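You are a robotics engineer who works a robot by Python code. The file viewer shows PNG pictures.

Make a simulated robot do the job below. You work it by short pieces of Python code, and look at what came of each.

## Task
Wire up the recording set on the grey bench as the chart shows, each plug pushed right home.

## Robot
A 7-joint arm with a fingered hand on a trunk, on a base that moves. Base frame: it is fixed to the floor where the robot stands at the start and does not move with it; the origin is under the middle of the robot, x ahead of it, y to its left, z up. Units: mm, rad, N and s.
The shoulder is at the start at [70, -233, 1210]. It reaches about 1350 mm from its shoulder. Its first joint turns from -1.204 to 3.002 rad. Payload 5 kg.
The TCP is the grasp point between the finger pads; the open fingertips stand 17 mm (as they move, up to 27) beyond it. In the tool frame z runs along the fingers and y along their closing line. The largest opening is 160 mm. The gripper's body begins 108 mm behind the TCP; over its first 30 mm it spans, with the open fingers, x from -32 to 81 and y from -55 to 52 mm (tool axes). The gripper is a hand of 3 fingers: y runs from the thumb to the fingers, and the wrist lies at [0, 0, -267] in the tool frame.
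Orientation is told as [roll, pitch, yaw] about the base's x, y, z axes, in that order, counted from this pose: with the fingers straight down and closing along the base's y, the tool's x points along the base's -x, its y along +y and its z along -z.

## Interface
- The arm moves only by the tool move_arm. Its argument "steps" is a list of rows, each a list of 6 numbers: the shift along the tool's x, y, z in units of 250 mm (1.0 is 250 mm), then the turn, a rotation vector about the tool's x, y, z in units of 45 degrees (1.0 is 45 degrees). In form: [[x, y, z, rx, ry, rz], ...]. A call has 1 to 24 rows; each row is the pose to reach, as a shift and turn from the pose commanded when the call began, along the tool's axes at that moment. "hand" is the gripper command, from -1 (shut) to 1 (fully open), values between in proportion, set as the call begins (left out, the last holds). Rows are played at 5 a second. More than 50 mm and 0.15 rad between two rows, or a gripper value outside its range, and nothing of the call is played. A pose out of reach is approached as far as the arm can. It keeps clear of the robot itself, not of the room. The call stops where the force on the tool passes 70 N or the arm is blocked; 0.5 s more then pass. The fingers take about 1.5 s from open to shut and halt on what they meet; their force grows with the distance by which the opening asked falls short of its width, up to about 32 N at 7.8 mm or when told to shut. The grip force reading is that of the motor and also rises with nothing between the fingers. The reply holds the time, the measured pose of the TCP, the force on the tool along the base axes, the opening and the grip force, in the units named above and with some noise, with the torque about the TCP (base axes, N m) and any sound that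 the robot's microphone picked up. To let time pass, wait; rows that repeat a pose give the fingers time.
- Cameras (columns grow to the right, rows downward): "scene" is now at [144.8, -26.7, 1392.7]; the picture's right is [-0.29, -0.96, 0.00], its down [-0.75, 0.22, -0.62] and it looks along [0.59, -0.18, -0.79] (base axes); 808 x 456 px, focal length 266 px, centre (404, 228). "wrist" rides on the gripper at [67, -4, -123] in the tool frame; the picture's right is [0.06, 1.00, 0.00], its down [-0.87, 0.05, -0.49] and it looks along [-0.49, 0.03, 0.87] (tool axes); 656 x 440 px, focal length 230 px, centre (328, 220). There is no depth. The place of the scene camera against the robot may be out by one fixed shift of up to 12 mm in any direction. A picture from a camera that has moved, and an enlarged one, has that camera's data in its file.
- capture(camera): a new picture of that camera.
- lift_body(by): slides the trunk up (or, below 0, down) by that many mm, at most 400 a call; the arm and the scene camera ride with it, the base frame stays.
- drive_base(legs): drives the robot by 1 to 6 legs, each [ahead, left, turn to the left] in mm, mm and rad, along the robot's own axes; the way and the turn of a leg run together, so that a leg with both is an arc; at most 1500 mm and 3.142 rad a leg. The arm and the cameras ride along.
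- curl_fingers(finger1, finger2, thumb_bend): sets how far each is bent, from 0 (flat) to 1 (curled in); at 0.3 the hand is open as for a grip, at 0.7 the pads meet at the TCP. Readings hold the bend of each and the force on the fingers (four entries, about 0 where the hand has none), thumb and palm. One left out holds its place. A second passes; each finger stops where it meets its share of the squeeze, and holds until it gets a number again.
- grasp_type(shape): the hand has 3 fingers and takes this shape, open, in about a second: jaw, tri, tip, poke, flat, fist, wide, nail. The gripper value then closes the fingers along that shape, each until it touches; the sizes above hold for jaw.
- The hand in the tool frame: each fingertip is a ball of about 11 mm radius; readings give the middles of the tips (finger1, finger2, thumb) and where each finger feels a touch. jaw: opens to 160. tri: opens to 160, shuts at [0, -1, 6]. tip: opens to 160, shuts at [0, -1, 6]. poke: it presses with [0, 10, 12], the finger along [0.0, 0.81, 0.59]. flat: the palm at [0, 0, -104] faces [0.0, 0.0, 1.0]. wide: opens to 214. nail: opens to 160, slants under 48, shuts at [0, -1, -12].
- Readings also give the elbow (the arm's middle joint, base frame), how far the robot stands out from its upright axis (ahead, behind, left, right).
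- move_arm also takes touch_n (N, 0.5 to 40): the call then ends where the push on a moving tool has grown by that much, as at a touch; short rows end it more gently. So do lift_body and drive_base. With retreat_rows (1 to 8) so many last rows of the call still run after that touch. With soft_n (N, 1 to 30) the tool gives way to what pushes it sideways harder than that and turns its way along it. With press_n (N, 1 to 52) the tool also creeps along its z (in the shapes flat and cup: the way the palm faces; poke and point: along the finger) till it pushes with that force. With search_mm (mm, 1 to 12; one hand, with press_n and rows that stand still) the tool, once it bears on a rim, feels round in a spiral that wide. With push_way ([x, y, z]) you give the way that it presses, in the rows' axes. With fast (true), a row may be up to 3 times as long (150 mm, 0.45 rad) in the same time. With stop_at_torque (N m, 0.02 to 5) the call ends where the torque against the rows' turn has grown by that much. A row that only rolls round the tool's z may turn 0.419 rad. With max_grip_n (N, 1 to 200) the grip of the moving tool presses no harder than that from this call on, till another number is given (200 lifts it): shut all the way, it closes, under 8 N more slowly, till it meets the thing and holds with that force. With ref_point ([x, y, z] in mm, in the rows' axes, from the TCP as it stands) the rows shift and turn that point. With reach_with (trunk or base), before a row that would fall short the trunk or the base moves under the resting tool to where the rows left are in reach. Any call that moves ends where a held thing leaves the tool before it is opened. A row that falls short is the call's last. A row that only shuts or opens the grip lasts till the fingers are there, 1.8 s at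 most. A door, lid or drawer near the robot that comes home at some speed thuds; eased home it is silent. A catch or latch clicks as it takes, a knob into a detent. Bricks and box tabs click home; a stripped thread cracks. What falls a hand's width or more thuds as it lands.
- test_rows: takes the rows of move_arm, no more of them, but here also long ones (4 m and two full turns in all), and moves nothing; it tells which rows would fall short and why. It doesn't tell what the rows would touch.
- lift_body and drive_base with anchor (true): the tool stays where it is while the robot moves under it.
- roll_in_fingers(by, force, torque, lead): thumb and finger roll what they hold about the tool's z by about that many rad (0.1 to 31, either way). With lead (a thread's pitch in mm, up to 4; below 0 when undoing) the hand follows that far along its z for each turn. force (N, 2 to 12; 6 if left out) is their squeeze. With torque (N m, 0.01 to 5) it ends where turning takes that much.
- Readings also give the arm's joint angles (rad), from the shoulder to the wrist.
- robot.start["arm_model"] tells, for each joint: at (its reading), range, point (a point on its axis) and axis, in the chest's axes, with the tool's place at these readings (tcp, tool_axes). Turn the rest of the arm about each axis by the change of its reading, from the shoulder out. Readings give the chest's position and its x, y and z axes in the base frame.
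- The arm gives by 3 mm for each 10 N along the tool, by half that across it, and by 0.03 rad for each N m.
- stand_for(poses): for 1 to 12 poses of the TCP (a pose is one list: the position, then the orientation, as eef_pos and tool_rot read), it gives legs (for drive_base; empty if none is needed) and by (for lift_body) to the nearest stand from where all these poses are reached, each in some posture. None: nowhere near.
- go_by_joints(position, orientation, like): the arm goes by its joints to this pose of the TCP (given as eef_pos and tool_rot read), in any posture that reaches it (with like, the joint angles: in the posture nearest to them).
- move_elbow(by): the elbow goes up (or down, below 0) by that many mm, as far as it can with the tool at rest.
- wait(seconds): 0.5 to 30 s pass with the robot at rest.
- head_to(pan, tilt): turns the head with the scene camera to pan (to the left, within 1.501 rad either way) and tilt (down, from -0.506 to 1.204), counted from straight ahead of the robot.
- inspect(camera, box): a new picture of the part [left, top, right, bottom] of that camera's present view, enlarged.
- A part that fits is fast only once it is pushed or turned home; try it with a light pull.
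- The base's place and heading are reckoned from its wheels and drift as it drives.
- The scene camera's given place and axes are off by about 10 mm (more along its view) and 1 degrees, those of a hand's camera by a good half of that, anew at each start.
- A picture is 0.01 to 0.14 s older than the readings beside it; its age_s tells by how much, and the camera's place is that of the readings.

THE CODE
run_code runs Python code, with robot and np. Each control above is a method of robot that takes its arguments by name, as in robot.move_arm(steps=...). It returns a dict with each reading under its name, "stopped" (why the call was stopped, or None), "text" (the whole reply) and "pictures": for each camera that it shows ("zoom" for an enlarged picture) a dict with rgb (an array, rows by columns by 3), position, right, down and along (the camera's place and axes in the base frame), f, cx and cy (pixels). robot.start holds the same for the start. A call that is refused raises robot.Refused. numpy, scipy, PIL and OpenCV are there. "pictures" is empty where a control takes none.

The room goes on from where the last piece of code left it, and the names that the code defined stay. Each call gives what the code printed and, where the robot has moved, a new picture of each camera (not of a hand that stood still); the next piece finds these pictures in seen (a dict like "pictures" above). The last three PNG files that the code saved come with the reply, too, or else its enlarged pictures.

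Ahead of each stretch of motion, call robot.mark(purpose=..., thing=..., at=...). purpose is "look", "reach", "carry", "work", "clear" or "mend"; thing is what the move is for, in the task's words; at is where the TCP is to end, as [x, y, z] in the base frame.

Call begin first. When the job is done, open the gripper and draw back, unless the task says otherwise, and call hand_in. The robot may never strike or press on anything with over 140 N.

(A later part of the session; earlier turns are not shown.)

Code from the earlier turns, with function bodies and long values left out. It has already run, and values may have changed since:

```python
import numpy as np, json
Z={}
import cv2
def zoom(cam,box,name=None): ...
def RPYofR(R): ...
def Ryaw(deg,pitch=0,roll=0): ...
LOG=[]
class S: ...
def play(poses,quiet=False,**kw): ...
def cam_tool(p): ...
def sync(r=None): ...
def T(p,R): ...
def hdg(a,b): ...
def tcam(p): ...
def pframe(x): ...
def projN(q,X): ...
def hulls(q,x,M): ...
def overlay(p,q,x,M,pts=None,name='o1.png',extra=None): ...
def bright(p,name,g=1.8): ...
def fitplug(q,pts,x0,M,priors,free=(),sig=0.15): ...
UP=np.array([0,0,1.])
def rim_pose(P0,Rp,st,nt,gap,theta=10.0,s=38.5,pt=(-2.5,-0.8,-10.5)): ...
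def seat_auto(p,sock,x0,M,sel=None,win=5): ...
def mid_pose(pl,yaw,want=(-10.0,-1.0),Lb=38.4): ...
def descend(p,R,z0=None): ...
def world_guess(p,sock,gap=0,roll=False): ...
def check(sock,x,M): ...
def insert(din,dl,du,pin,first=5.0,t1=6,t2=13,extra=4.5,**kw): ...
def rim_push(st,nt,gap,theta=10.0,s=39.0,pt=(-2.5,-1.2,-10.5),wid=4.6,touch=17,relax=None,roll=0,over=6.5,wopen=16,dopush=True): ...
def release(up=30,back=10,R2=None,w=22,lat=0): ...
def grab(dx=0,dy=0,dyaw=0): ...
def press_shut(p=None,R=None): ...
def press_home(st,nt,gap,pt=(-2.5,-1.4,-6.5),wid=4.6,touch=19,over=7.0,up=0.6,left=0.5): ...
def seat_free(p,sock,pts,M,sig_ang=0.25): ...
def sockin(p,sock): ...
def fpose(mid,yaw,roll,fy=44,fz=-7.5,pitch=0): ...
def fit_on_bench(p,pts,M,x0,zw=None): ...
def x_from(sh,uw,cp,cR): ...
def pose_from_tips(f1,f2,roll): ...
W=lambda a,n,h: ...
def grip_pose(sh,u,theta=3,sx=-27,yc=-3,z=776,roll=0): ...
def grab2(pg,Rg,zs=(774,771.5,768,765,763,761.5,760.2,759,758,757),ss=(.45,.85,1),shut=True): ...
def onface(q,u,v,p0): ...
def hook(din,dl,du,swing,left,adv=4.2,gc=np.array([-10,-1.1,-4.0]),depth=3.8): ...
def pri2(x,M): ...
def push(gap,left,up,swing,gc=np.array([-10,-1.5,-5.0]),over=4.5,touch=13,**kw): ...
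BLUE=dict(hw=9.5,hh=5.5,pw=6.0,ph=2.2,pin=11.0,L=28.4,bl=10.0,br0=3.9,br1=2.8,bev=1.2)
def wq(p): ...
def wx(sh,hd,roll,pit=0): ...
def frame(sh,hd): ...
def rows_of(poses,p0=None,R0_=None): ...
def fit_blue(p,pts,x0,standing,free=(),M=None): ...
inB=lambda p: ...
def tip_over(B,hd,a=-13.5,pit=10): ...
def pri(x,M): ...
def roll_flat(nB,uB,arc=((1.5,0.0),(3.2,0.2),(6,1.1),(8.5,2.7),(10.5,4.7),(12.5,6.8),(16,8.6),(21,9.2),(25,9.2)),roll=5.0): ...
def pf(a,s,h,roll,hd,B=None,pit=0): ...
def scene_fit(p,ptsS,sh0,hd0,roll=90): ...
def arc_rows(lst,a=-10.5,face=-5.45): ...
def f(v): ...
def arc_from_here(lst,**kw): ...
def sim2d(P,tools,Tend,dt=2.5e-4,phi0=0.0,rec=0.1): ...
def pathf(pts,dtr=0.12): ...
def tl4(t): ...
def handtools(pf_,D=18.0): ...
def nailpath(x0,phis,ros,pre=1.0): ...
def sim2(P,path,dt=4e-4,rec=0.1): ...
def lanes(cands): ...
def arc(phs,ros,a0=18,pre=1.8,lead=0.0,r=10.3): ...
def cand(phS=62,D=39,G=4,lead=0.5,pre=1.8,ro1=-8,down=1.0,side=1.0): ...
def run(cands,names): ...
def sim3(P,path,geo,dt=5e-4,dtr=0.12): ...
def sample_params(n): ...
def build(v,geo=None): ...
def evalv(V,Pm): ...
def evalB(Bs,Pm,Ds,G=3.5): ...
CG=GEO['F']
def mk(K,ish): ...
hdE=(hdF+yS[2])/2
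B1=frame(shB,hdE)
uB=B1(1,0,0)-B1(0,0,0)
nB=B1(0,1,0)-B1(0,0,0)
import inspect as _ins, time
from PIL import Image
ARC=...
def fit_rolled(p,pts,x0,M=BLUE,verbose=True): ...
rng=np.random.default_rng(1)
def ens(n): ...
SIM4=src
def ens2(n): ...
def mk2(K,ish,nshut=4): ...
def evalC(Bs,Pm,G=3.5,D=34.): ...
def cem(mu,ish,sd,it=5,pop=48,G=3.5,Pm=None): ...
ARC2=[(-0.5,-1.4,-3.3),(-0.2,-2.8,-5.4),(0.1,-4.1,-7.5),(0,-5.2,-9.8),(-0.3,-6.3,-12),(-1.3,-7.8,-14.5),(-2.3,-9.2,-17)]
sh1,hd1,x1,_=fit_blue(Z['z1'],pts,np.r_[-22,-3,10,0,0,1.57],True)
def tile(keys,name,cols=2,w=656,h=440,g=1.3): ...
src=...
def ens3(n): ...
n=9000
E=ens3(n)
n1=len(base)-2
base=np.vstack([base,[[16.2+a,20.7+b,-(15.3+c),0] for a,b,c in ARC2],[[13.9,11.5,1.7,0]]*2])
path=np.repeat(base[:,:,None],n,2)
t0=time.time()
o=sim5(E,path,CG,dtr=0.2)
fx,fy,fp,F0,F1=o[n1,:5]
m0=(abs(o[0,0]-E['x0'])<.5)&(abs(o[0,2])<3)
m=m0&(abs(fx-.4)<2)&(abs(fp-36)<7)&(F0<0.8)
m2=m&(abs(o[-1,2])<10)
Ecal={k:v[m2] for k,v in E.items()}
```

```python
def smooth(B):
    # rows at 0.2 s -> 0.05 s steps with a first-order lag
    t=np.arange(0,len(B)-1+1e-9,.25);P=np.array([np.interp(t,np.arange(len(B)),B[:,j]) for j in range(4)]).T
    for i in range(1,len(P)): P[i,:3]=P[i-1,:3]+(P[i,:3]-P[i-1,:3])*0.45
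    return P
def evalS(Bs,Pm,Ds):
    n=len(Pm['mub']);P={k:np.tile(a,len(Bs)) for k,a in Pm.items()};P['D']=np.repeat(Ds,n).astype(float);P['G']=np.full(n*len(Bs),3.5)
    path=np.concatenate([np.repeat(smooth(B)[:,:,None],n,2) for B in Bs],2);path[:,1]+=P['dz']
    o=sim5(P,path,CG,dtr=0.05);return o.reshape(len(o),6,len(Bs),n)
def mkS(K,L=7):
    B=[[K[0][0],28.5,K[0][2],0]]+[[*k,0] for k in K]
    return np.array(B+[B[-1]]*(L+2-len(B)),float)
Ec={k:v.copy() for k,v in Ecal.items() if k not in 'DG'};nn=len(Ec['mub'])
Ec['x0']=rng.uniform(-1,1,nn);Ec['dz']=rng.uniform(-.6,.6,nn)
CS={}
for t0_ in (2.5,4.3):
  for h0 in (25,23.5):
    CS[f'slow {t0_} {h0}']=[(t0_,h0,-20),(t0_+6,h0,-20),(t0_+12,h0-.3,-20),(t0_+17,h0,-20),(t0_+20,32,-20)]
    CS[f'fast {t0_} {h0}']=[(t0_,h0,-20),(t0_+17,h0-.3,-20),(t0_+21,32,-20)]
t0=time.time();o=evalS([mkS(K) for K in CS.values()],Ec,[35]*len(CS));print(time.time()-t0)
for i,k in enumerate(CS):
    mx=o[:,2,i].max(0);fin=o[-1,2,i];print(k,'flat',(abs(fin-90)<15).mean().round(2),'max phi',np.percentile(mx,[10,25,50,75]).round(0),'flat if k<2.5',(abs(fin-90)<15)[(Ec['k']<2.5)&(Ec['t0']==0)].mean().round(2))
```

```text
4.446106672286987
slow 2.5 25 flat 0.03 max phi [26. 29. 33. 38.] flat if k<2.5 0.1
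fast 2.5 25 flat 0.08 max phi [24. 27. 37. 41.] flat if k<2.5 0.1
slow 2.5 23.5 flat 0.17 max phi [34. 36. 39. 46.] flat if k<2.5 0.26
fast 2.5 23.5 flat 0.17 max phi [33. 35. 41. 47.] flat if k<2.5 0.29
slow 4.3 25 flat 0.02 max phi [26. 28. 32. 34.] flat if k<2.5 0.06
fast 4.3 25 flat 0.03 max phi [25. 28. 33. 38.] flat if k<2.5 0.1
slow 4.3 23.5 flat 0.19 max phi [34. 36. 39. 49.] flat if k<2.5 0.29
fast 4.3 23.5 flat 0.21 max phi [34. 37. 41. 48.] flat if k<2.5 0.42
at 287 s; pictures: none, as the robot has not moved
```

```python
def cemS(mu,sd,D,Pm,it=6,pop=50,L=None):
    for i in range(it):
        Ks=mu+np.cumsum(rng.normal(size=(pop,)+mu.shape),1)*sd*.6+rng.normal(size=(pop,)+mu.shape)*sd*.5;Ks[0]=mu
        Ks[:,:,1]=np.maximum(Ks[:,:,1],11);Ks[:,0,1]=np.maximum(Ks[:,0,1],22)
        lim=-np.degrees(np.arcsin(np.clip((Ks[:,:,1]+1.2-11.8)/D,0,.7)));Ks[:,:,2]=np.maximum(Ks[:,:,2],lim)
        Bs=[mkS([*K,K[-1]+[0,12,0]],len(mu)+2) for K in Ks]
        o=evalS(Bs,Pm,[D]*pop);mx=o[:,2].max(0);fin=o[-1,2];flat=(abs(fin-90)<15).mean(1)
        sc=flat+np.minimum(mx,90).mean(1)/90;el=np.argsort(-sc)[:8]
        print(i,'mu flat',flat[0].round(2),'maxphi',np.percentile(mx[0],[10,50]).round(0),'best',flat[el[:4]].round(2),np.percentile(mx[el[0]],[10,50]).round(0))
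        mu=Ks[el].mean(0);sd=sd*.85
    return mu
E64={k:v[:64] for k,v in Ec.items()}
t0=time.time()
muA=cemS(np.array([(3,23.5,-20),(10,23,-20),(16,21,-15),(22,20,-14)],float),np.array([2.5,1.3,3]),35,E64,it=9);print(muA.round(1).tolist(),time.time()-t0)
```

```text
0 mu flat 0.3 maxphi [39. 52.] best [0.67 0.62 0.61 0.56] [51. 90.]
1 mu flat 0.58 maxphi [48. 90.] best [0.67 0.66 0.64 0.64] [57. 90.]
2 mu flat 0.58 maxphi [49. 90.] best [0.67 0.66 0.66 0.69] [60. 90.]
3 mu flat 0.66 maxphi [58. 90.] best [0.7  0.69 0.67 0.69] [60. 90.]
4 mu flat 0.66 maxphi [62. 90.] best [0.77 0.7  0.69 0.69] [56. 90.]
5 mu flat 0.69 maxphi [63. 90.] best [0.78 0.78 0.72 0.72] [62. 90.]
6 mu flat 0.72 maxphi [64. 90.] best [0.75 0.72 0.72 0.7 ] [62. 90.]
7 mu flat 0.75 maxphi [64. 90.] best [0.77 0.77 0.75 0.77] [63. 90.]
8 mu flat 0.77 maxphi [63. 90.] best [0.78 0.78 0.78 0.78] [65. 90.]
[[4.4, 22.6, -18.7], [10.7, 19.5, -12.5], [17.6, 16.0, -6.5], [27.3, 16.2, -3.4]] 75.57173609733582
at 287 s; pictures: none, as the robot has not moved
```

```python
Eg=ens3(200);Eg['x0']=rng.uniform(-1.5,1.5,200);Eg['k']=np.exp(rng.uniform(np.log(.05),np.log(2.5),200));Eg['t0']*=0;Eg['muf']=rng.uniform(.35,1.1,200)
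Ec2={k:v.copy() for k,v in Ec.items()};Ec2['x0']=rng.uniform(-1.5,1.5,nn);Ec2['k']=np.minimum(Ec2['k'],2.);Ec2['t0']*=0
V=dict(opt=[(4.4,22.6,-18.7),(10.7,19.5,-12.5),(17.6,16,-6.5),(27.3,16.2,-3.4),(27.3,28,-3.4)],
 up=[(4.4,22.6,-18.7),(10.7,19.5,-12.5),(17.6,16,-6.5),(22,19,-3.4),(24,31,-3.4)],
 up2=[(3.4,22.6,-18.7),(9.7,19.5,-12.5),(16.6,16,-6.5),(25,17,-3.4),(27,29,-3.4)],
 in2=[(2.4,22.6,-18.7),(8.7,19.5,-12.5),(15.6,16,-6.5),(25,16.2,-3.4),(27,29,-3.4)],
 sh=[(3.4,23.5,-20),(10,21,-15),(16.6,17,-8),(25,17,-4),(27,29,-4)],
 deep=[(3.4,22.6,-18.7),(9.7,19.5,-12.5),(15.5,15,-5),(24,14.5,-2),(27,27,-2)])
for nm,EE in (('cal',Ec2),('gen',Eg)):
    o=evalS([mkS(K,6) for K in V.values()],EE,[35]*len(V))
    for i,k in enumerate(V):
        mx=o[:,2,i].max(0);fin=o[-1,2,i];print(nm,k,'flat',(abs(fin-90)<15).mean().round(2),'max phi',np.percentile(mx,[5,25,50,95]).round(0),'x',np.percentile(o[-1,0,i],[5,50,95]).round(0),'Fmax',np.percentile(o[:,3,i].max(0),95).round(1))
    if nm=='cal': print(np.median(o[::2,:5,0],2).round(1).T)
```

```text
cal opt flat 0.99 max phi [90. 90. 90. 90.] x [ 7. 10. 12.] Fmax 5.1
cal up flat 0.95 max phi [87. 90. 90. 90.] x [2. 5. 9.] Fmax 5.1
cal up2 flat 0.97 max phi [90. 90. 90. 90.] x [ 5.  7. 10.] Fmax 5.8
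cal in2 flat 0.91 max phi [36. 90. 90. 90.] x [5. 7. 9.] Fmax 6.4
cal sh flat 0.98 max phi [90. 90. 90. 90.] x [ 5.  8. 10.] Fmax 4.9
cal deep flat 0.96 max phi [90. 90. 90. 91.] x [ 5.  8. 12.] Fmax 6.0
[[ 0.   0.1  0.4  1.3  2.1 -1.5  1.5  5.7  8.9 10.1 10.2 10.3 10.3 10.3]
 [ 8.2  8.1  8.   8.2  8.7  8.7  8.1  7.5  6.8  5.4  5.4  5.4  5.4  5.4]
 [ 0.   0.6  2.8 10.2 23.4 54.3 65.5 71.9 78.7 90.  90.  90.  90.  90. ]
 [ 0.   1.   2.8  3.9  4.3  0.3  0.3  0.2  0.   0.   0.   0.   0.   0. ]
 [ 0.   0.   0.   0.2  0.4  0.5  0.5  0.3  0.   0.   0.   0.   0.   0. ]]
gen opt flat 1.0 max phi [87. 90. 90. 91.] x [ 8. 10. 13.] Fmax 5.7
gen up flat 1.0 max phi [90. 90. 90. 90.] x [ 2.  5. 14.] Fmax 5.7
gen up2 flat 0.98 max phi [90. 90. 90. 91.] x [ 5.  7. 13.] Fmax 6.2
gen in2 flat 1.0 max phi [90. 90. 90. 92.] x [ 5.  7. 13.] Fmax 7.3
gen sh flat 0.98 max phi [90. 90. 90. 90.] x [ 5.  8. 13.] Fmax 5.5
gen deep flat 0.99 max phi [86. 90. 90. 93.] x [ 5.  8. 13.] Fmax 6.7
at 287 s; pictures: none, as the robot has not moved
```

```python
def setB(sh,hd):
    global B1,uB,nB,inB,hdE
    hdE=hd;uB=np.array([np.cos(np.radians(hd)),np.sin(np.radians(hd)),0]);nB=np.array([uB[1],-uB[0],0]);o_=np.r_[sh[:2],760.];u_,n_=uB.copy(),nB.copy()
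    B1=lambda a,s,h:o_+u_*a+n_*s+UP*h
    inB=lambda p:np.array([(p-o_)@u_,(p-o_)@n_,p[2]-760])
print(nB);setB(sh1+uB*0.8,hd1);print(nB)
f2=np.array([-15,17.5,6.4])
print('f2 now',inB(S.cp+S.cR@f2).round(1),S.dp.round(1))
S.dp=np.array([-0.4,-0.8,1.8])
a0,s0,h0=inB(S.cp+S.cR@f2)
way=[T(*pf(a0,s0+2,h0+7,0,208)),T(*pf(a0-2,s0+6,h0+14,6,207)),T(*pf(-10,s0+12,29.5,13,205)),T(*pf(-12.5,-6,30.5,18,hdE)),T(*pf(-13,-4,29.5,19,hdE))]
for p_,R_ in way: print(p_.round(1),np.degrees(RPYofR(R_)).round(1),'thumb',inB(p_-S.dp+R_@np.array([0,-18,5.3])).round(1))
robot.mark(purpose='mend',thing='blue lead plug',at=[float(v) for v in way[-1][0]])
r=play(way+[way[-1]],touch_n=6)
print(sync(),S.dp.round(1))
z=zoom('wrist',[270,170,400,290],'z1');bright(z,'z1.png',1.6)
```

```text
[-0.49710293  0.86769158  0.        ]
[-0.40446069  0.91455538  0.        ]
f2 now [ -7.5 -21.4  11.4] [-0.3 -0.8  1.9]
[ 503.  -141.4  786.6] [  -0.3    0.2 -152.2] thumb [-20.   17.1  19.5]
[ 503.3 -136.6  791.7] [   5.7    0.2 -153.2] thumb [-22.6  20.8  22.8]
[ 502.  -130.7  793.6] [  12.7    0.2 -155.2] thumb [-24.4  25.8  22.7]
[ 503.3 -126.6  793. ] [  17.7    0.2 -156.4] thumb [-27.6  28.2  20.7]
[ 503.  -124.5  791.7] [  18.7    0.2 -156.4] thumb [-28.1  30.   19.1]
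stopped: None
t=288.2; eef_pos=[503.1, -124.1, 791.1]; tool_rot=[0.326, 0.005, -2.726]; wrist_force=[0.4, -0.6, 0.3]; ft_torque=[0.02, -0.03, -0.02]; width=15.0; gripper_force=0.1; finger forces=[0.0, 0.0, 0.0, 0.1, 0.0, 0.1]; fingertips=[[14.6, 18.4, 5.9], [-14.7, 17.4, 6.2], [0.3, -18.6, 5.1]]; joint angles=[1.943, 0.22, -2.197, 2.381, -1.269, -0.098, -1.511]; elbow=[595.3, -324.3, 1390.3]
cmd [ 503.  -124.5  791.7] [  18.72    0.2  -156.39] meas-cmd [ 0.1  0.4 -0.6] [ 0.08 -0.06  0.2 ]
EXTRA ["joints allow a turn about the tool's z of: [4.538, -1.396]"]
(array([ 503.2, -124.1,  790. ]), array([ 1.8780e+01,  1.1000e-01, -1.5626e+02])) [-0.2 -0.4  1.7]
at 288 s; pictures: scene, wrist, z1.png
```

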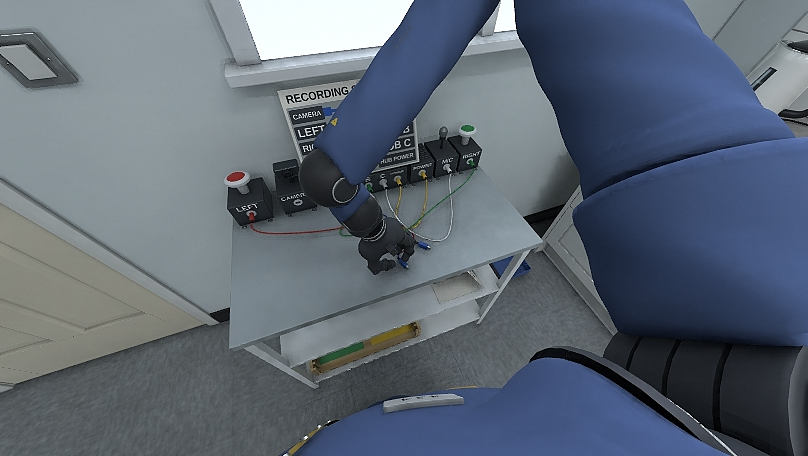

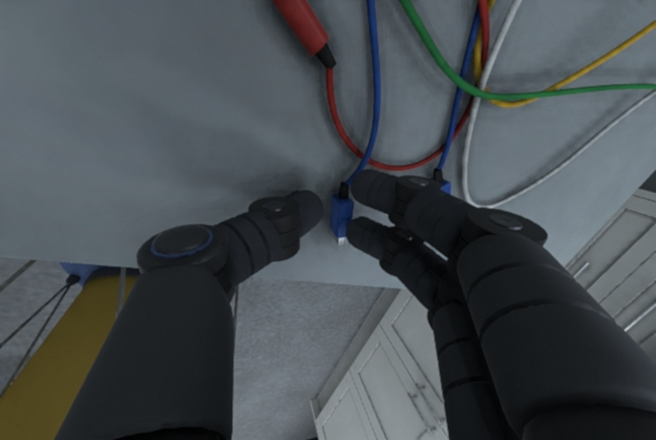

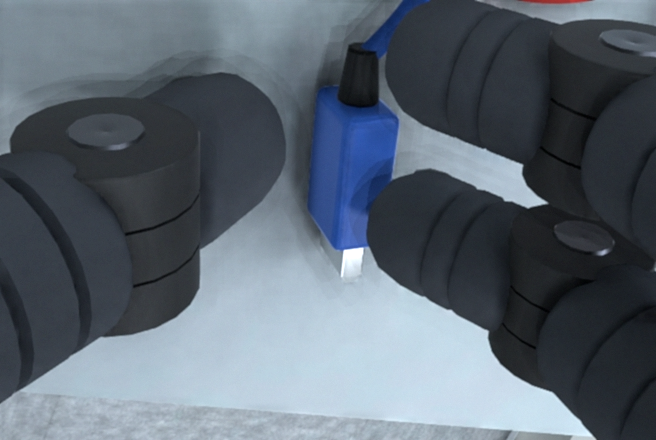

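```python
pts=dict(body=np.array([(320,88),(335,85),(316,120),(311,170),(309,208),(320,228),(335,248),(362,247),(397,120),(395,150),(385,104)],float),pin=np.array([(324,246),(340,276),(360,277),(363,258)],float))
sh2,hd2,x2,_=fit_blue(Z['z1'],pts,np.r_[-27,5,27,0,0,1.24],True)
print(inB(sh2).round(1),'f2',inB(S.cp+S.cR@f2).round(1))
q=tcam(Z['z1']);im=cv2.imread('o1.png')
for c_,r_ in ((f2,10.3),(f2*[-1,1,1],10.3),(np.array([0,-18.3,5.2]),10.8)):
    d=c_-q['position'];L=np.linalg.norm(d);d/=L;e1=np.cross(d,[0,1,0]);e1/=np.linalg.norm(e1);e2=np.cross(d,e1);an=np.linspace(0,6.283,60)
    P=q['position']+d*L+r_*L/np.sqrt(L*L-r_*r_)*(np.outer(np.cos(an),e1)+np.outer(np.sin(an),e2))
    cv2.polylines(im,[np.round(projN(q,P)*16).astype(np.int32)],True,(0,255,0),1,cv2.LINE_AA,4)
cv2.imwrite('o1.png',cv2.resize(im,(1312,880)))
```

```text
shoulder [ 483.4 -146.9  768.3] hdg 203.6 cost 6.0 tool [-27.3   5.3  24.6] [ 0.  -0.5 73.7] {}
[-0.4  1.5  8.3] f2 [-12.6  -4.3  29.5]
at 288 s; pictures: o1.png
```

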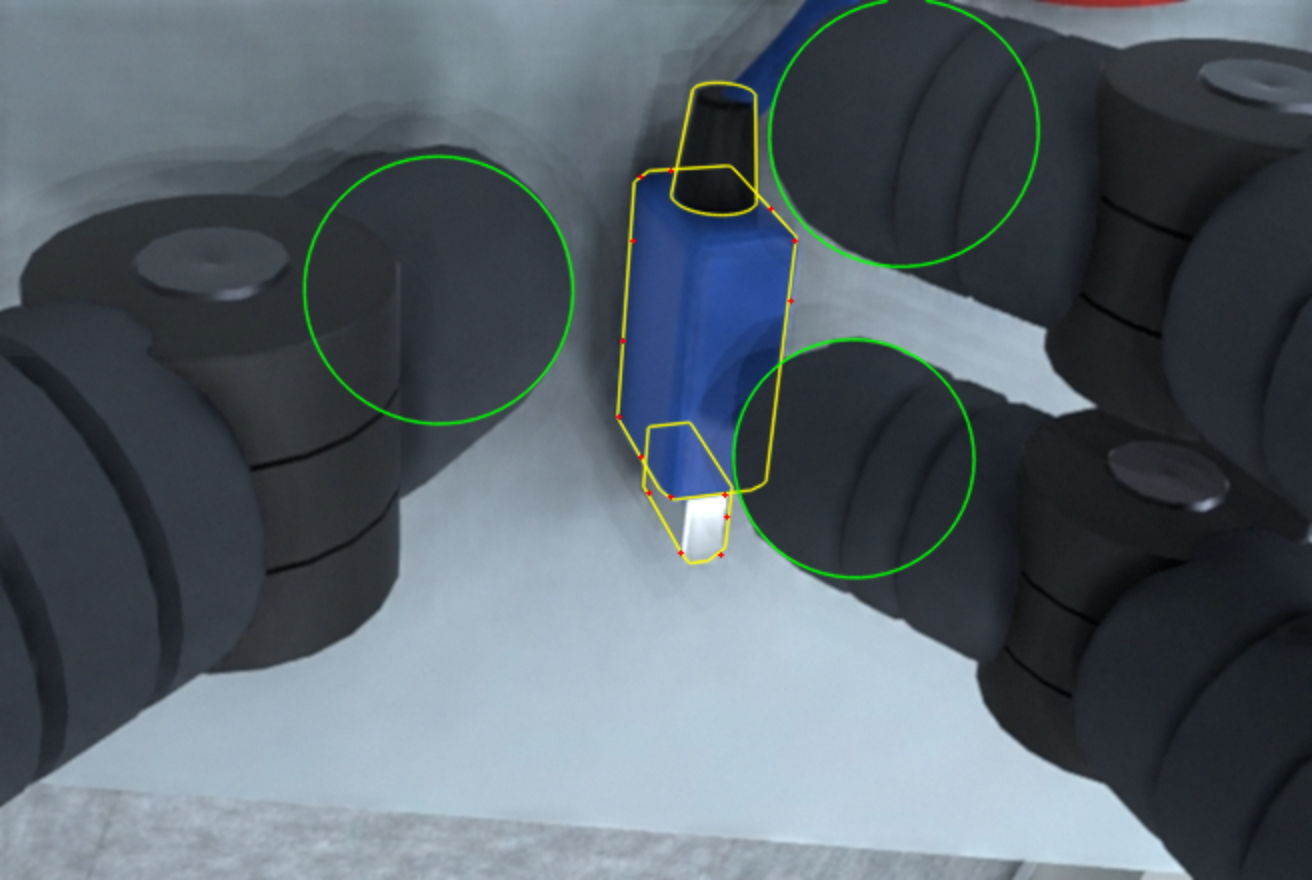

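```python
setB(sh2,hd2)
STROKE=[(3.7,28.3,19),(3.7,27.5,19),(3.8,22.9,19),(10.2,19.8,13),(17.1,16.3,7),(25.3,16.8,3.5),(26.5,29,3.5),(26.5,33,3.5)]
way=[T(*pf(-13,-t_,h_,ro,hdE)) for t_,h_,ro in STROKE]
robot.mark(purpose='work',thing='blue lead plug',at=[float(v) for v in way[-1][0]])
r=play(way)
print(sync(),S.dp.round(1))
z=zoom('wrist',[270,170,400,290],'z1');bright(z,'z1.png',1.6)
```

```text
stopped: None
t=290.4; eef_pos=[514.2, -143.4, 798.8]; tool_rot=[0.064, 0.002, -2.737]; wrist_force=[0.3, 0.4, 0.2]; ft_torque=[-0.01, -0.02, 0.01]; width=14.4; gripper_force=0.0; finger forces=[0.0, 0.0, 0.0, 0.0, 0.1, 0.0]; fingertips=[[14.6, 18.4, 5.9], [-14.5, 17.8, 7.6], [0.3, -18.6, 5.1]]; joint angles=[1.953, 0.513, -2.187, 2.382, -1.112, -0.077, -1.794]; elbow=[543.7, -482.8, 1379.2]
cmd [ 512.3 -144.   800. ] [ 3.4500e+00  9.0000e-02 -1.5658e+02] meas-cmd [ 1.9  0.6 -1.2] [-0.19 -0.11 -0.24]
EXTRA ["joints allow a turn about the tool's z of: [4.712, -1.222]"]
(array([ 514.2, -145. ,  797.8]), array([ 3.6700e+00,  4.0000e-02, -1.5662e+02])) [-1.9  1.   2.2]
at 290 s; pictures: scene, wrist, z1.png
```

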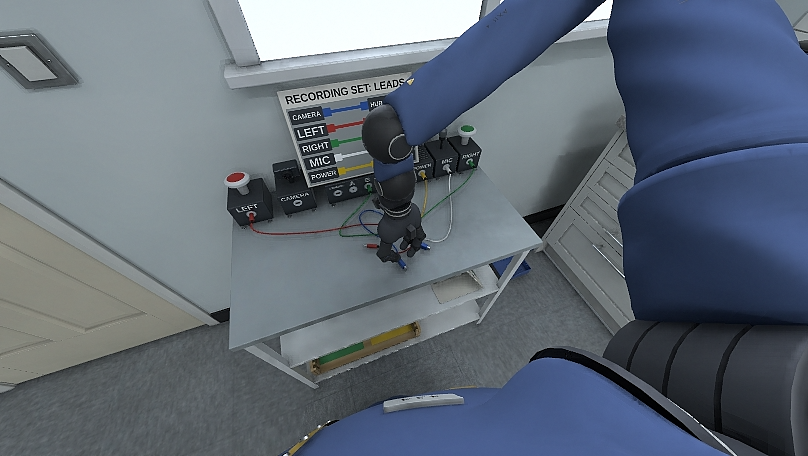

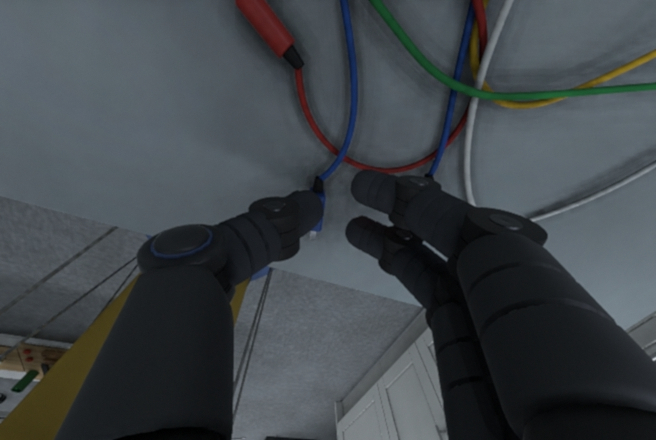

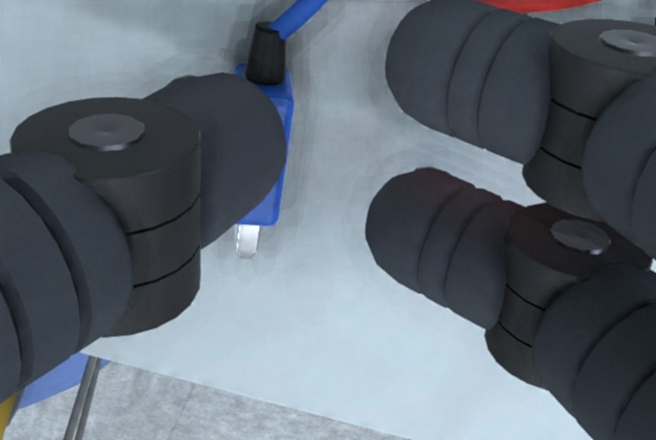

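```python
pts=dict(body=np.array([(237,68),(243,63),(290,72),(293,98),(290,130),(283,190),(278,222),(262,224),(245,224)],float),pin=np.array([(237,230),(236,254),(245,258),(256,254),(259,230)],float))
sh3,hd3,x3,_=fit_blue(Z['z1'],pts,np.r_[-27,-12,29,0,0,1.5],True)
print(inB(sh3).round(1),'mid',inB(sh3-14*np.array([np.cos(np.radians(hd3)),np.sin(np.radians(hd3)),0])).round(1),'f2',inB(S.cp+S.cR@f2).round(1))
def smoothN(B,tau):
    t=np.arange(0,len(B)-1+1e-9,.25);P=np.array([np.interp(t,np.arange(len(B)),B[:,j]) for j in range(4)]).T;P=np.repeat(P[:,:,None],len(tau),2)
    al=1-np.exp(-0.05/tau)
    for i in range(1,len(P)): P[i,:3]=P[i-1,:3]+(P[i,:3]-P[i-1,:3])*al
    return P
def ens4(n):
    E=ens3(n);E['k']=np.exp(rng.uniform(np.log(.3),np.log(150),n));E['t0']=rng.uniform(0,10,n)*(rng.random(n)<.25);E['tau']=rng.uniform(.04,.2,n);E['D']=np.full(n,35.);E['G']=np.full(n,3.5);return E
n=9000;E=ens4(n)
base=np.array([[4.8,27.5,-20,0],[4.8,25.9,-20,0]]+[[4.8+a*0.82,25.7+b*0.9,-(20+c),0] for a,b,c in ARC]+[[16.2,20.7,-15.3,0]]*3,float);n1=len(base)-2
base=np.vstack([base,[[16.2+a,20.7+b,-(15.3+c),0] for a,b,c in ARC2],[[13.9,11.5,1.7,0]]*2])
path=np.repeat(base[:,:,None],n,2);path[:,1]+=E['dz']
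t0=time.time();o=sim5(E,path,CG,dtr=0.2);print(time.time()-t0)
fx,fy,fp,F0,F1=o[n1,:5]
m0=(abs(o[0,0]-E['x0'])<.5)&(abs(o[0,2])<3)
m=m0&(abs(fx-.4)<2)&(abs(fp-36)<7)&(F0<0.8);m2=m&(abs(o[-1,2])<10)
print(m0.sum(),m.sum(),m2.sum())
EcalB={k:v[m2] for k,v in E.items()}
for k in ('mub','muf','k','t0','cb','cf'): print(k,np.percentile(E[k][m2],[5,25,50,75,95]).round(2))
```

```text
shoulder [ 485.5 -144.5  767.4] hdg 199.3 cost 7.5 tool [-26.2 -13.8  29.5] [ 4.  -0.7 88.5] {}
[-2.9  1.4  7.4] mid [-16.8   0.4   7.4] f2 [-13.9 -28.4  32.5]
71.50119543075562
8502 463 173
mub [0.16 0.33 0.5  0.72 0.86]
muf [0.24 0.48 0.7  0.94 1.08]
k [ 0.95  3.02 15.09 41.   88.83]
t0 [0.   0.   0.   0.32 8.6 ]
cb [ 0.35  4.65  6.81  9.87 17.79]
cf [ 0.61  9.67 16.79 30.99 50.69]
at 290 s; pictures: o1.png
```

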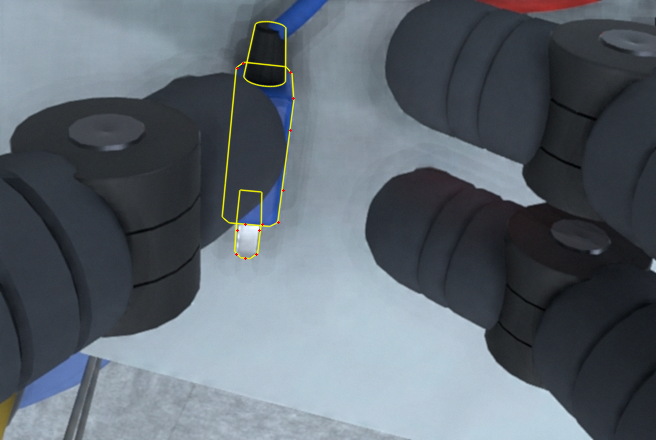

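```python
rep=25;E={k:np.tile(v,rep) for k,v in EcalB.items()};n=len(E['k'])
E['x0']=rng.uniform(-1,1,n);E['dz']=rng.uniform(-.8,.8,n);E['tau']=rng.uniform(.04,.2,n)
B=np.array([[t_+0.04*(t_-3.7),h_,-ro,0] for t_,h_,ro in STROKE+[STROKE[-1]]*3],float)
path=smoothN(B,E['tau']);path[:,1]+=E['dz']
o=sim5(E,path,CG,dtr=.05)
up=abs(o[-1,2])<10;m=up&(abs(o[-1,0]-E['x0'])<2)
print(n,up.sum(),m.sum(),'x of upright',np.percentile(o[-1,0,up],[5,25,50,75,95]).round(1))
for k in ('mub','muf','k','t0','cb','cf','tau'): print(k,np.percentile(E[k][m],[5,25,50,75,95]).round(2))
print('max phi',np.percentile(o[:,2,m].max(0),[5,25,50,75,95]).round(0))
print(np.median(o[::2,:5,m],2).round(1).T)
Epost={k:v[m] for k,v in E.items()}
```

```text
4325 2897 583 x of upright [-4.3 -0.8  3.7  5.4  6.9]
mub [0.39 0.47 0.64 0.78 0.86]
muf [0.39 0.55 0.7  0.96 1.07]
k [ 1.77 12.53 16.21 23.33 32.96]
t0 [0.   0.   0.   0.   9.35]
cb [ 4.57  5.85  7.37 10.18 14.92]
cf [12.62 19.56 25.49 36.84 52.14]
tau [0.05 0.07 0.12 0.17 0.19]
max phi [40. 54. 58. 61. 65.]
[[-0.1 -0.1 -0.1 -0.1  0.1  0.9  1.9  2.9  3.2  5.   5.1  3.5  2.5  1.
   0.1  0.   0.  -0.  -0.  -0. ]
 [ 8.2  8.2  8.2  8.1  8.   8.1  8.5  8.9  8.9  8.7  9.3  9.4  9.2  8.2
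   8.2  8.2  8.2  8.2  8.2  8.2]
 [ 0.   0.   0.   0.5  2.   6.5 16.1 29.9 48.1 55.7 42.8 21.5 14.6  0.1
  -0.  -0.   0.  -0.  -0.  -0. ]
 [ 0.   0.   0.   0.9  2.3  3.4  4.1  4.   1.5  0.3  0.   0.   0.   0.
   0.   0.   0.   0.   0.   0. ]
 [ 0.   0.   0.   0.   0.   0.   0.1  0.3  0.3  0.1  0.   0.   0.   0.
   0.   0.   0.   0.   0.   0. ]]
at 290 s; pictures: none, as the robot has not moved
```

```python
setB(sh3+np.array([-.5,-.2,0]),hd3)
S.dp=np.array([-0.6,-0.2,1.8])
a0,s0,h0=inB(S.cp+S.cR@f2);print(a0,s0,h0)
way=[T(*pf(-12,s0+9,35,4,202.5)),T(*pf(-12.5,-9,35.5,9,201)),T(*pf(-13,-1,33.5,16,200)),T(*pf(-13,2,31.5,20,hdE))]
for p_,R_ in way: print('thumb',inB(p_-S.dp+R_@np.array([0,-18,5.3])).round(1))
robot.mark(purpose='mend',thing='blue lead plug',at=[float(v) for v in way[-1][0]])
r=play(way+[way[-1]])
print(sync(),S.dp.round(1))
z=zoom('wrist',[270,170,400,290],'z1');bright(z,'z1.png',1.6)
```

```text
-13.74382006181024 -28.838865468430136 32.48674872138656
thumb [-25.   16.4  33.7]
thumb [-26.5  26.7  31.1]
thumb [-27.6  33.6  24.8]
thumb [-28.   35.8  20.5]
stopped: None
t=292.0; eef_pos=[505.0, -113.9, 792.4]; tool_rot=[0.349, -0.003, -2.804]; wrist_force=[-0.5, -0.1, -0.4]; ft_torque=[0.01, -0.05, -0.01]; width=14.4; gripper_force=0.2; finger forces=[0.0, 0.0, 0.1, 0.0, 0.1, 0.1]; fingertips=[[14.6, 18.4, 5.9], [-14.5, 17.8, 7.6], [0.3, -18.6, 5.1]]; joint angles=[1.941, 0.185, -2.19, 2.351, -1.279, -0.047, -1.433]; elbow=[598.3, -305.9, 1387.8]
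cmd [ 504.  -116.1  793.3] [ 1.9770e+01  3.0000e-02 -1.6061e+02] meas-cmd [ 1.   2.2 -0.9] [-0.27  0.11 -0.04]
EXTRA ["joints allow a turn about the tool's z of: [4.363, -1.571]"]
(array([ 504.2, -115.7,  791.7]), array([  20.  ,   -0.25, -160.77])) [-0.3 -0.5  1.6]
at 292 s; pictures: scene, wrist, z1.png
```

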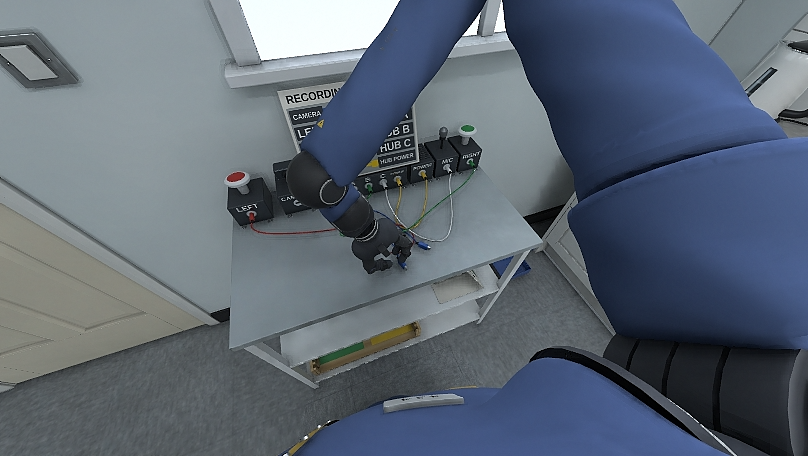

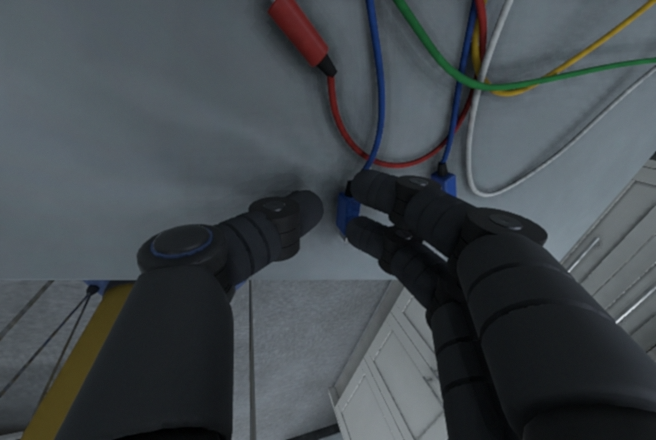

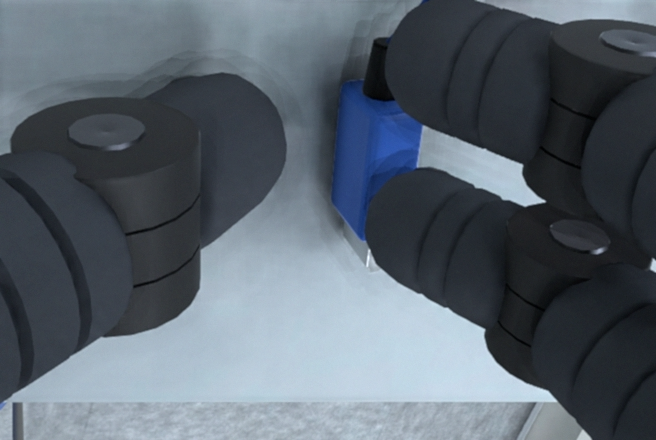

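```python
def finger_mask(p,tips,grow=1.0):
    q=tcam(p);H_,W_=p['rgb'].shape[:2];m=np.zeros((H_,W_),np.uint8)
    for c,sgn,r_ in tips:
        for k in np.linspace(0,1.3,8):
            c_=np.array(c)+k*np.array([0,14.3*sgn,-20.5]);d=c_-q['position'];L=np.linalg.norm(d);d/=L;e1=np.cross(d,[0,1,0]);e1/=np.linalg.norm(e1);e2=np.cross(d,e1);an=np.linspace(0,6.283,40)
            P=q['position']+d*L+(r_+grow)*(np.outer(np.cos(an),e1)+np.outer(np.sin(an),e2))
            cv2.fillPoly(m,[np.round(projN(q,P)).astype(np.int32)],1)
    return m
def blue_pts(p,x,tips,M=BLUE):
    g=cv2.GaussianBlur(p['rgb'].astype(np.float32),(0,0),1.0);v=(g[...,2]-g[...,0])/(g.sum(2)+10)
    m=(v>0.2).astype(np.uint8);m=cv2.morphologyEx(m,cv2.MORPH_OPEN,np.ones((3,3),np.uint8));q=tcam(p);hs=hulls(q,x,M)
    roi=np.zeros_like(m);cv2.fillPoly(roi,[np.round(hs['body']).astype(np.int32)],1);nl,lab=cv2.connectedComponents(m)
    k=np.argmax([((lab==i)&(roi>0)).sum() if i else 0 for i in range(nl)]);cs,_=cv2.findContours((lab==k).astype(np.uint8),cv2.RETR_EXTERNAL,cv2.CHAIN_APPROX_NONE)
    C=max(cs,key=len)[:,0];fm=finger_mask(p,tips,1.2);bm=np.zeros_like(m);cv2.fillPoly(bm,[np.round(hs['boot']).astype(np.int32)],1);bm=cv2.dilate(bm,np.ones((13,13),np.uint8))
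    hull=cv2.convexHull(C[:,None]);keep=[c for c in C[::4] if not fm[c[1],c[0]] and not bm[c[1],c[0]] and cv2.pointPolygonTest(hull,(float(c[0]),float(c[1])),True)<2.5]
    return np.array(keep,float)+.5
def state(x0,rolls=(0,),name='z1',take=True,show_=True):
    if take: sync();zoom('wrist',[270,170,400,290],name)
    p=Z[name];ft=S.last['fingertips'];tips=[(ft[0],1,10.3),(ft[1],1,10.3),(ft[2],-1,11.2)];best=None;q=tcam(p);cp,cR=cam_tool(p)
    def pri(x,M):
        c,u,n,w=pframe(x);a_,b_=abs((cR@n)[2]),abs((cR@w)[2]);zw=760+a_*M['hw']+b_*M['hh']-1.2*a_*b_
        return [((cp+cR@c)[2]-zw)/0.6,((cR@u)[2])/0.02]
    for dr in rolls:
        x=x0.copy();x[5]+=np.radians(dr)
        for it in range(2):
            pts=dict(body=blue_pts(p,x,tips));x,_,c=fitplug(q,pts,x,BLUE,pri,sig=.25)
        c/=len(pts['body'])
        if best is None or c<best[0]: best=(c,x,pts)
    c,x,pts=best;overlay(p,q,x,BLUE,pts);c_,u,n,w=pframe(x);mid=inB(cp+cR@(c_-14*u));nw=cR@n;uw=cR@u
    if nw[2]<0 and abs(nw[2])>abs(nw@nB): nw=-nw
    phi=np.degrees(np.arctan2(-nw@nB,nw[2]));fc=inB(cp+cR@np.array(ft[1]));tt=S.last.get('touch')
    print('plug mid a,t,h',(mid*[1,-1,1]).round(1),'PHI',round(phi,1),'hd',round(np.degrees(np.arctan2(uw[1],uw[0]))%360,1),'cost',round(c,2),'| f2 nominal',(inB(cp+cR@f2)*[1,-1,1]).round(1),'read',(fc*[1,-1,1]).round(1),'F',S.last['finger forces'])
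    for nm,k in zip(('f1','f2','th'),tt or []):
        if k is not None: print('  touch',nm,k,(inB(cp+cR@np.array(k))*[1,-1,1]).round(1))
    return x
xs=state(np.r_[-27,11,24,0,0,1.22])
```

```text
plug mid a,t,h [-13.9  -1.3   7.8] PHI 0.1 hd 199.9 cost 0.06 | f2 nominal [-12.8  -2.4  31.7] read [-13.3  -1.7  30.7] F [0.0, 0.0, 0.1, 0.0, 0.1, 0.1]
at 292 s; pictures: z1.png, o1.png
```

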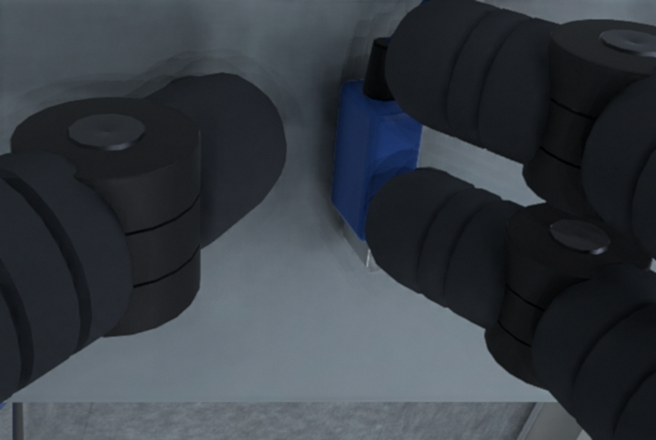

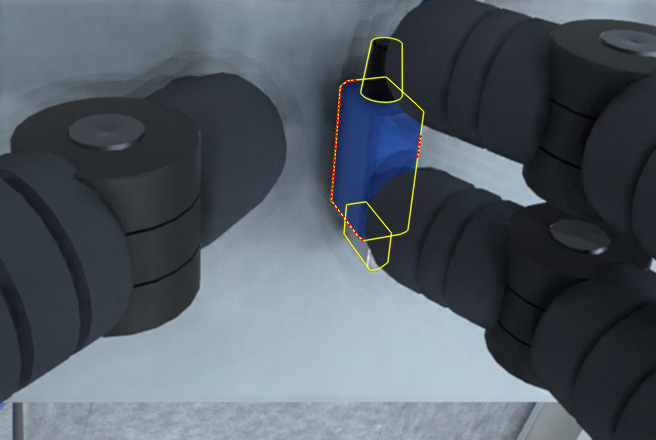

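```python
robot.mark(purpose='work',thing='blue lead plug',at=[float(v) for v in S.p-nB*18-UP*8])
r=arc_from_here([(-.8,-2.5,0),(-.8,-4.6,0),(1.7,-4.6,0),(4.2,-4.6,0)],quiet=True)
xs=state(xs+np.r_[0,-2,-3,0,0,0],rolls=(0,-15))
```

```text
plug mid a,t,h [-15.7   1.1   9.5] PHI 22.9 hd 200.1 cost 0.05 | f2 nominal [-14.6   1.   28.3] read [-14.8   1.7  28.5] F [0.0, 4.0, 0.0, 0.0, 0.1, 0.0]
  touch f2 [-13.0, 16.3, 17.8] [-16.6   3.8  17.1]
at 294 s; pictures: scene, wrist, z1.png, o1.png
```

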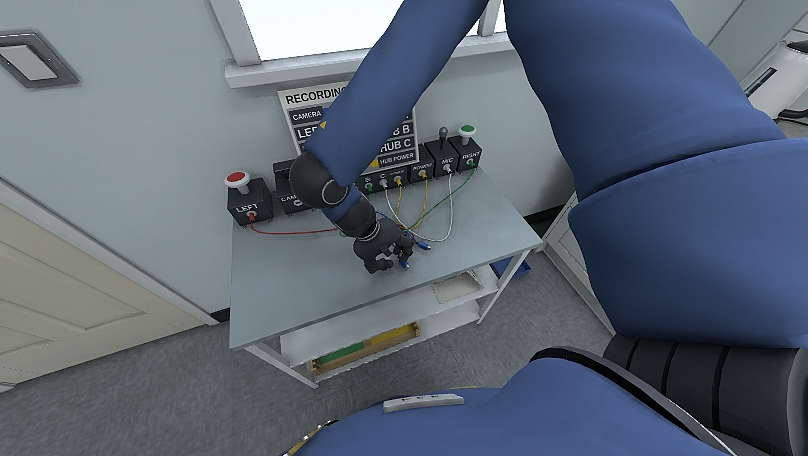

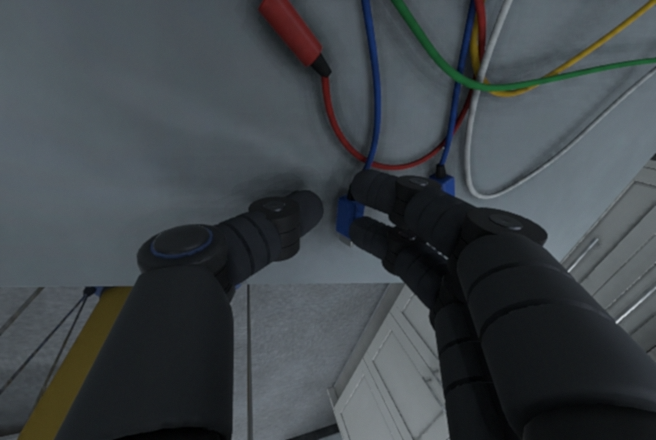

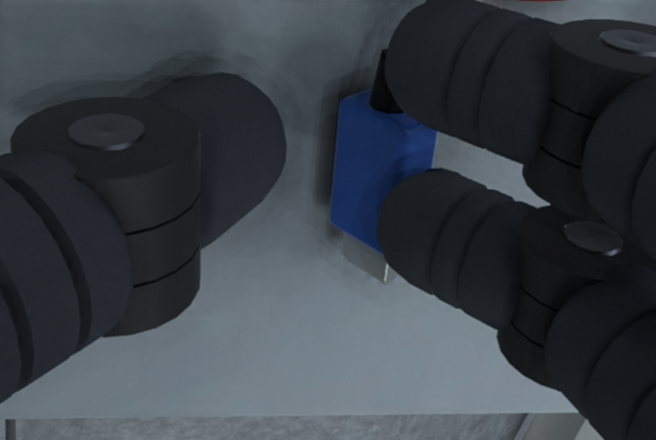

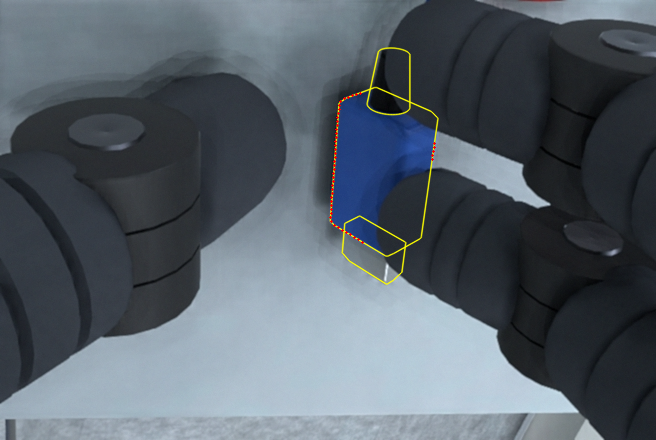

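```python
r=arc_from_here([(2,.2,0),(4,.3,0),(6,.1,0)],quiet=True)
xs=state(xs+np.r_[0,-2,0,0,0,0],rolls=(-10,-25,-40));bright(Z['z1'],'z1.png',1.7)
```

```text
plug mid a,t,h [-13.8   2.7   9.5] PHI 26.6 hd 200.1 cost 0.04 | f2 nominal [-12.9   7.6  27.3] read [-12.9   6.7  27.6] F [0.0, 1.7, 0.1, 0.1, 0.0, 0.0]
  touch f2 [-14.0, 13.8, 16.5] [-13.8   7.6  16.6]
at 295 s; pictures: scene, wrist, o1.png, z1.png
```

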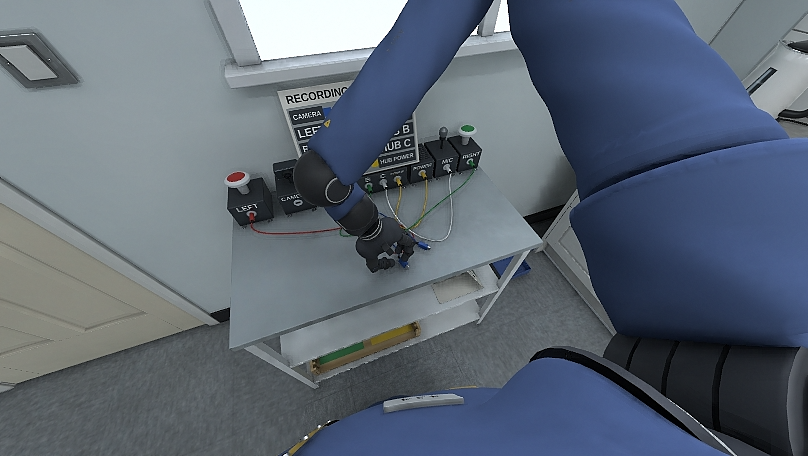

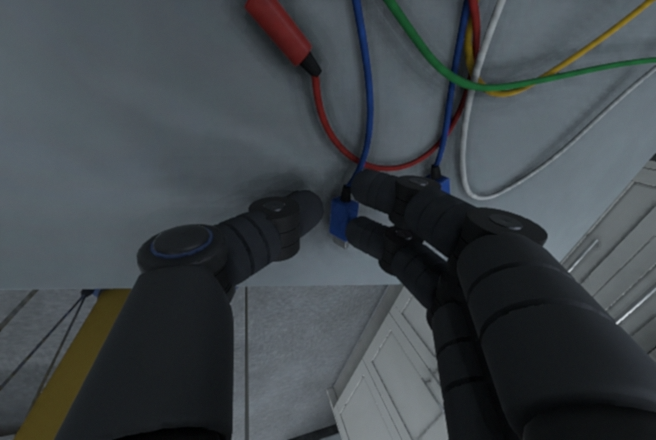

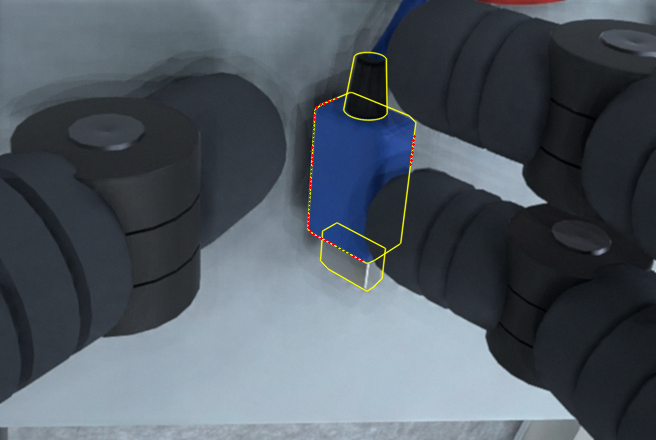

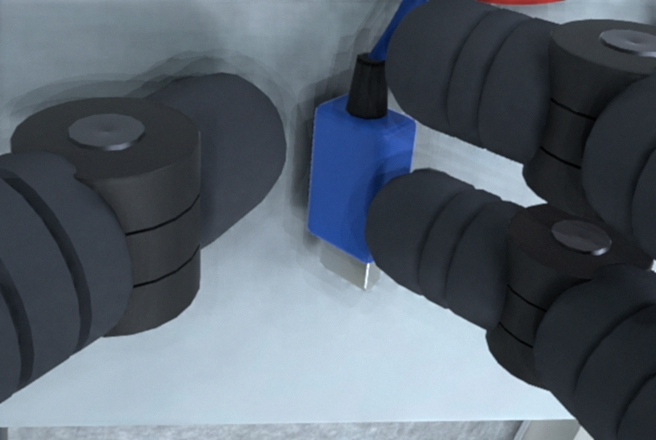

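```python
r=arc_from_here([(2.8,-.7,-7),(5.8,-1.7,-14),(8.5,-2.9,-20)],quiet=True)
xs=state(xs+np.r_[0,-1,0,0,0,0],rolls=(0,-20,15));bright(Z['z1'],'z1.png',1.7)
```

```text
plug mid a,t,h [-14.5  -2.    6.8] PHI -1.1 hd 199.9 cost 0.12 | f2 nominal [-14.1  16.5  24. ] read [-14.1  15.7  24.6] F [0.1, 0.1, 0.0, 0.0, 0.0, 0.1]
at 296 s; pictures: scene, wrist, o1.png, z1.png
```

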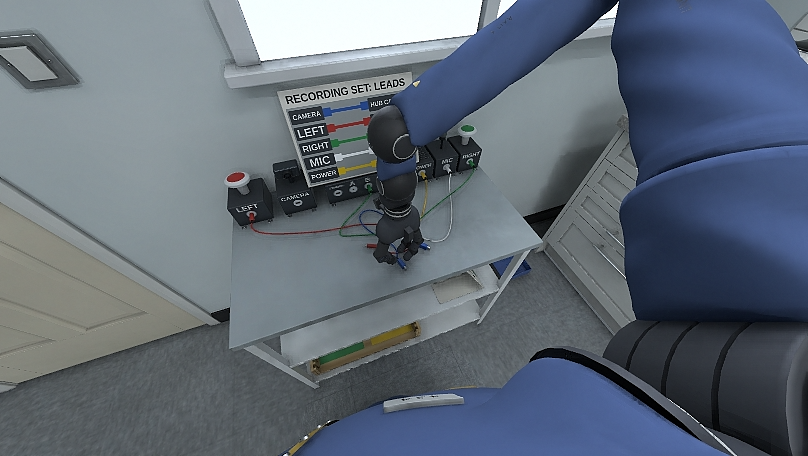

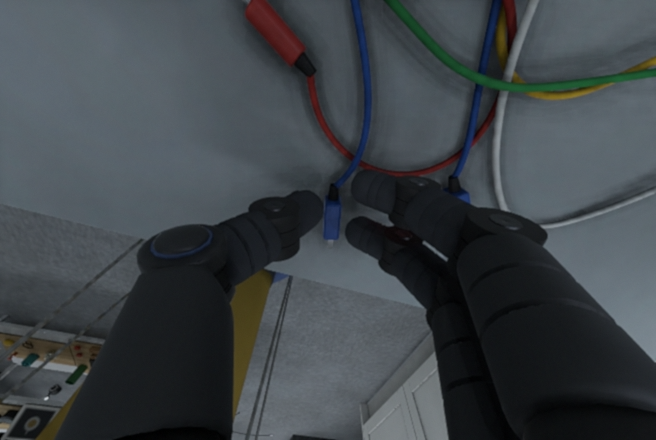

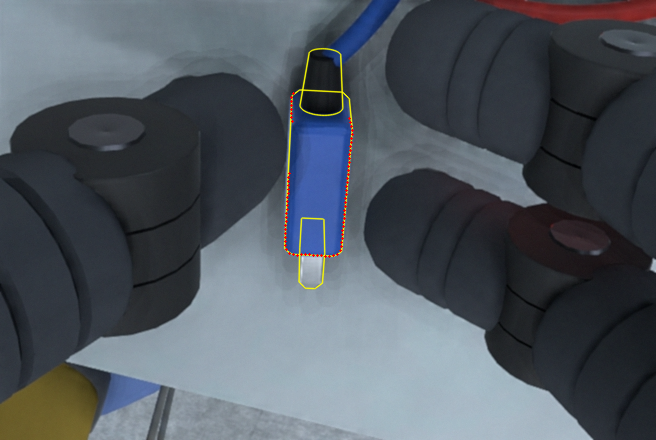

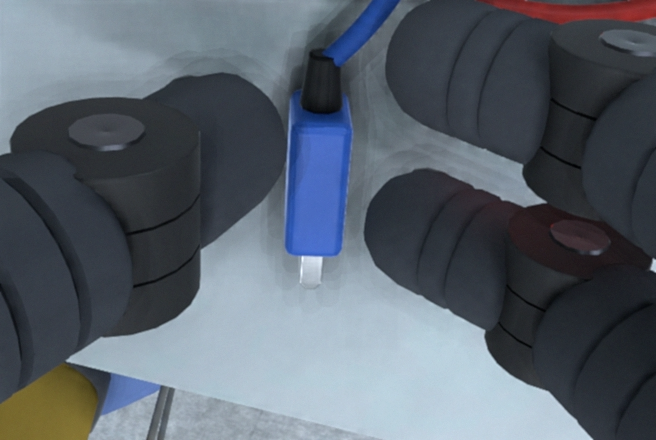

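```python
c_,u,n,w=pframe(xs);shw=S.cp+S.cR@c_;setB(shw+uB*-0.5,199.9)
TH=np.array([0,-18.3,5.2]);print('thumb',(inB(S.cp+S.cR@TH)*[1,-1,1]).round(1),S.dp.round(1))
def pt(a,t,h,roll=0,hd=None):
    R=Ryaw(hdE if hd is None else hd,0,roll);return B1(a,-t,h)-R@TH,R
way=[T(*pt(-22,-17.8,23)),T(*pt(-15,-17.8,18)),T(*pt(-14,-17.8,15.2)),T(*pt(-14,-17.5,15.2))]
PUSH=[(-16,16.2),(-13,18.6),(-9.5,21.3),(-6,23.3),(-2.5,24.8),(1.5,25.7)]
way+=[T(*pt(-14,t_,h_)) for t_,h_ in PUSH]
robot.mark(purpose='work',thing='blue lead plug',at=[float(v) for v in way[-1][0]])
r=play(way,quiet=True);print(r['stopped'])
sync();zoom('wrist',[270,170,400,290],'z1');bright(Z['z1'],'z1.png',1.7);print(r['finger forces'],r.get('touch'))
```

```text
thumb [-28.2 -17.2  25.1] [-1.5 -0.8  2. ]
None
[0.1, 0.1, 0.0, 0.0, 0.1, 0.0] None
at 298 s; pictures: scene, wrist, z1.png
```

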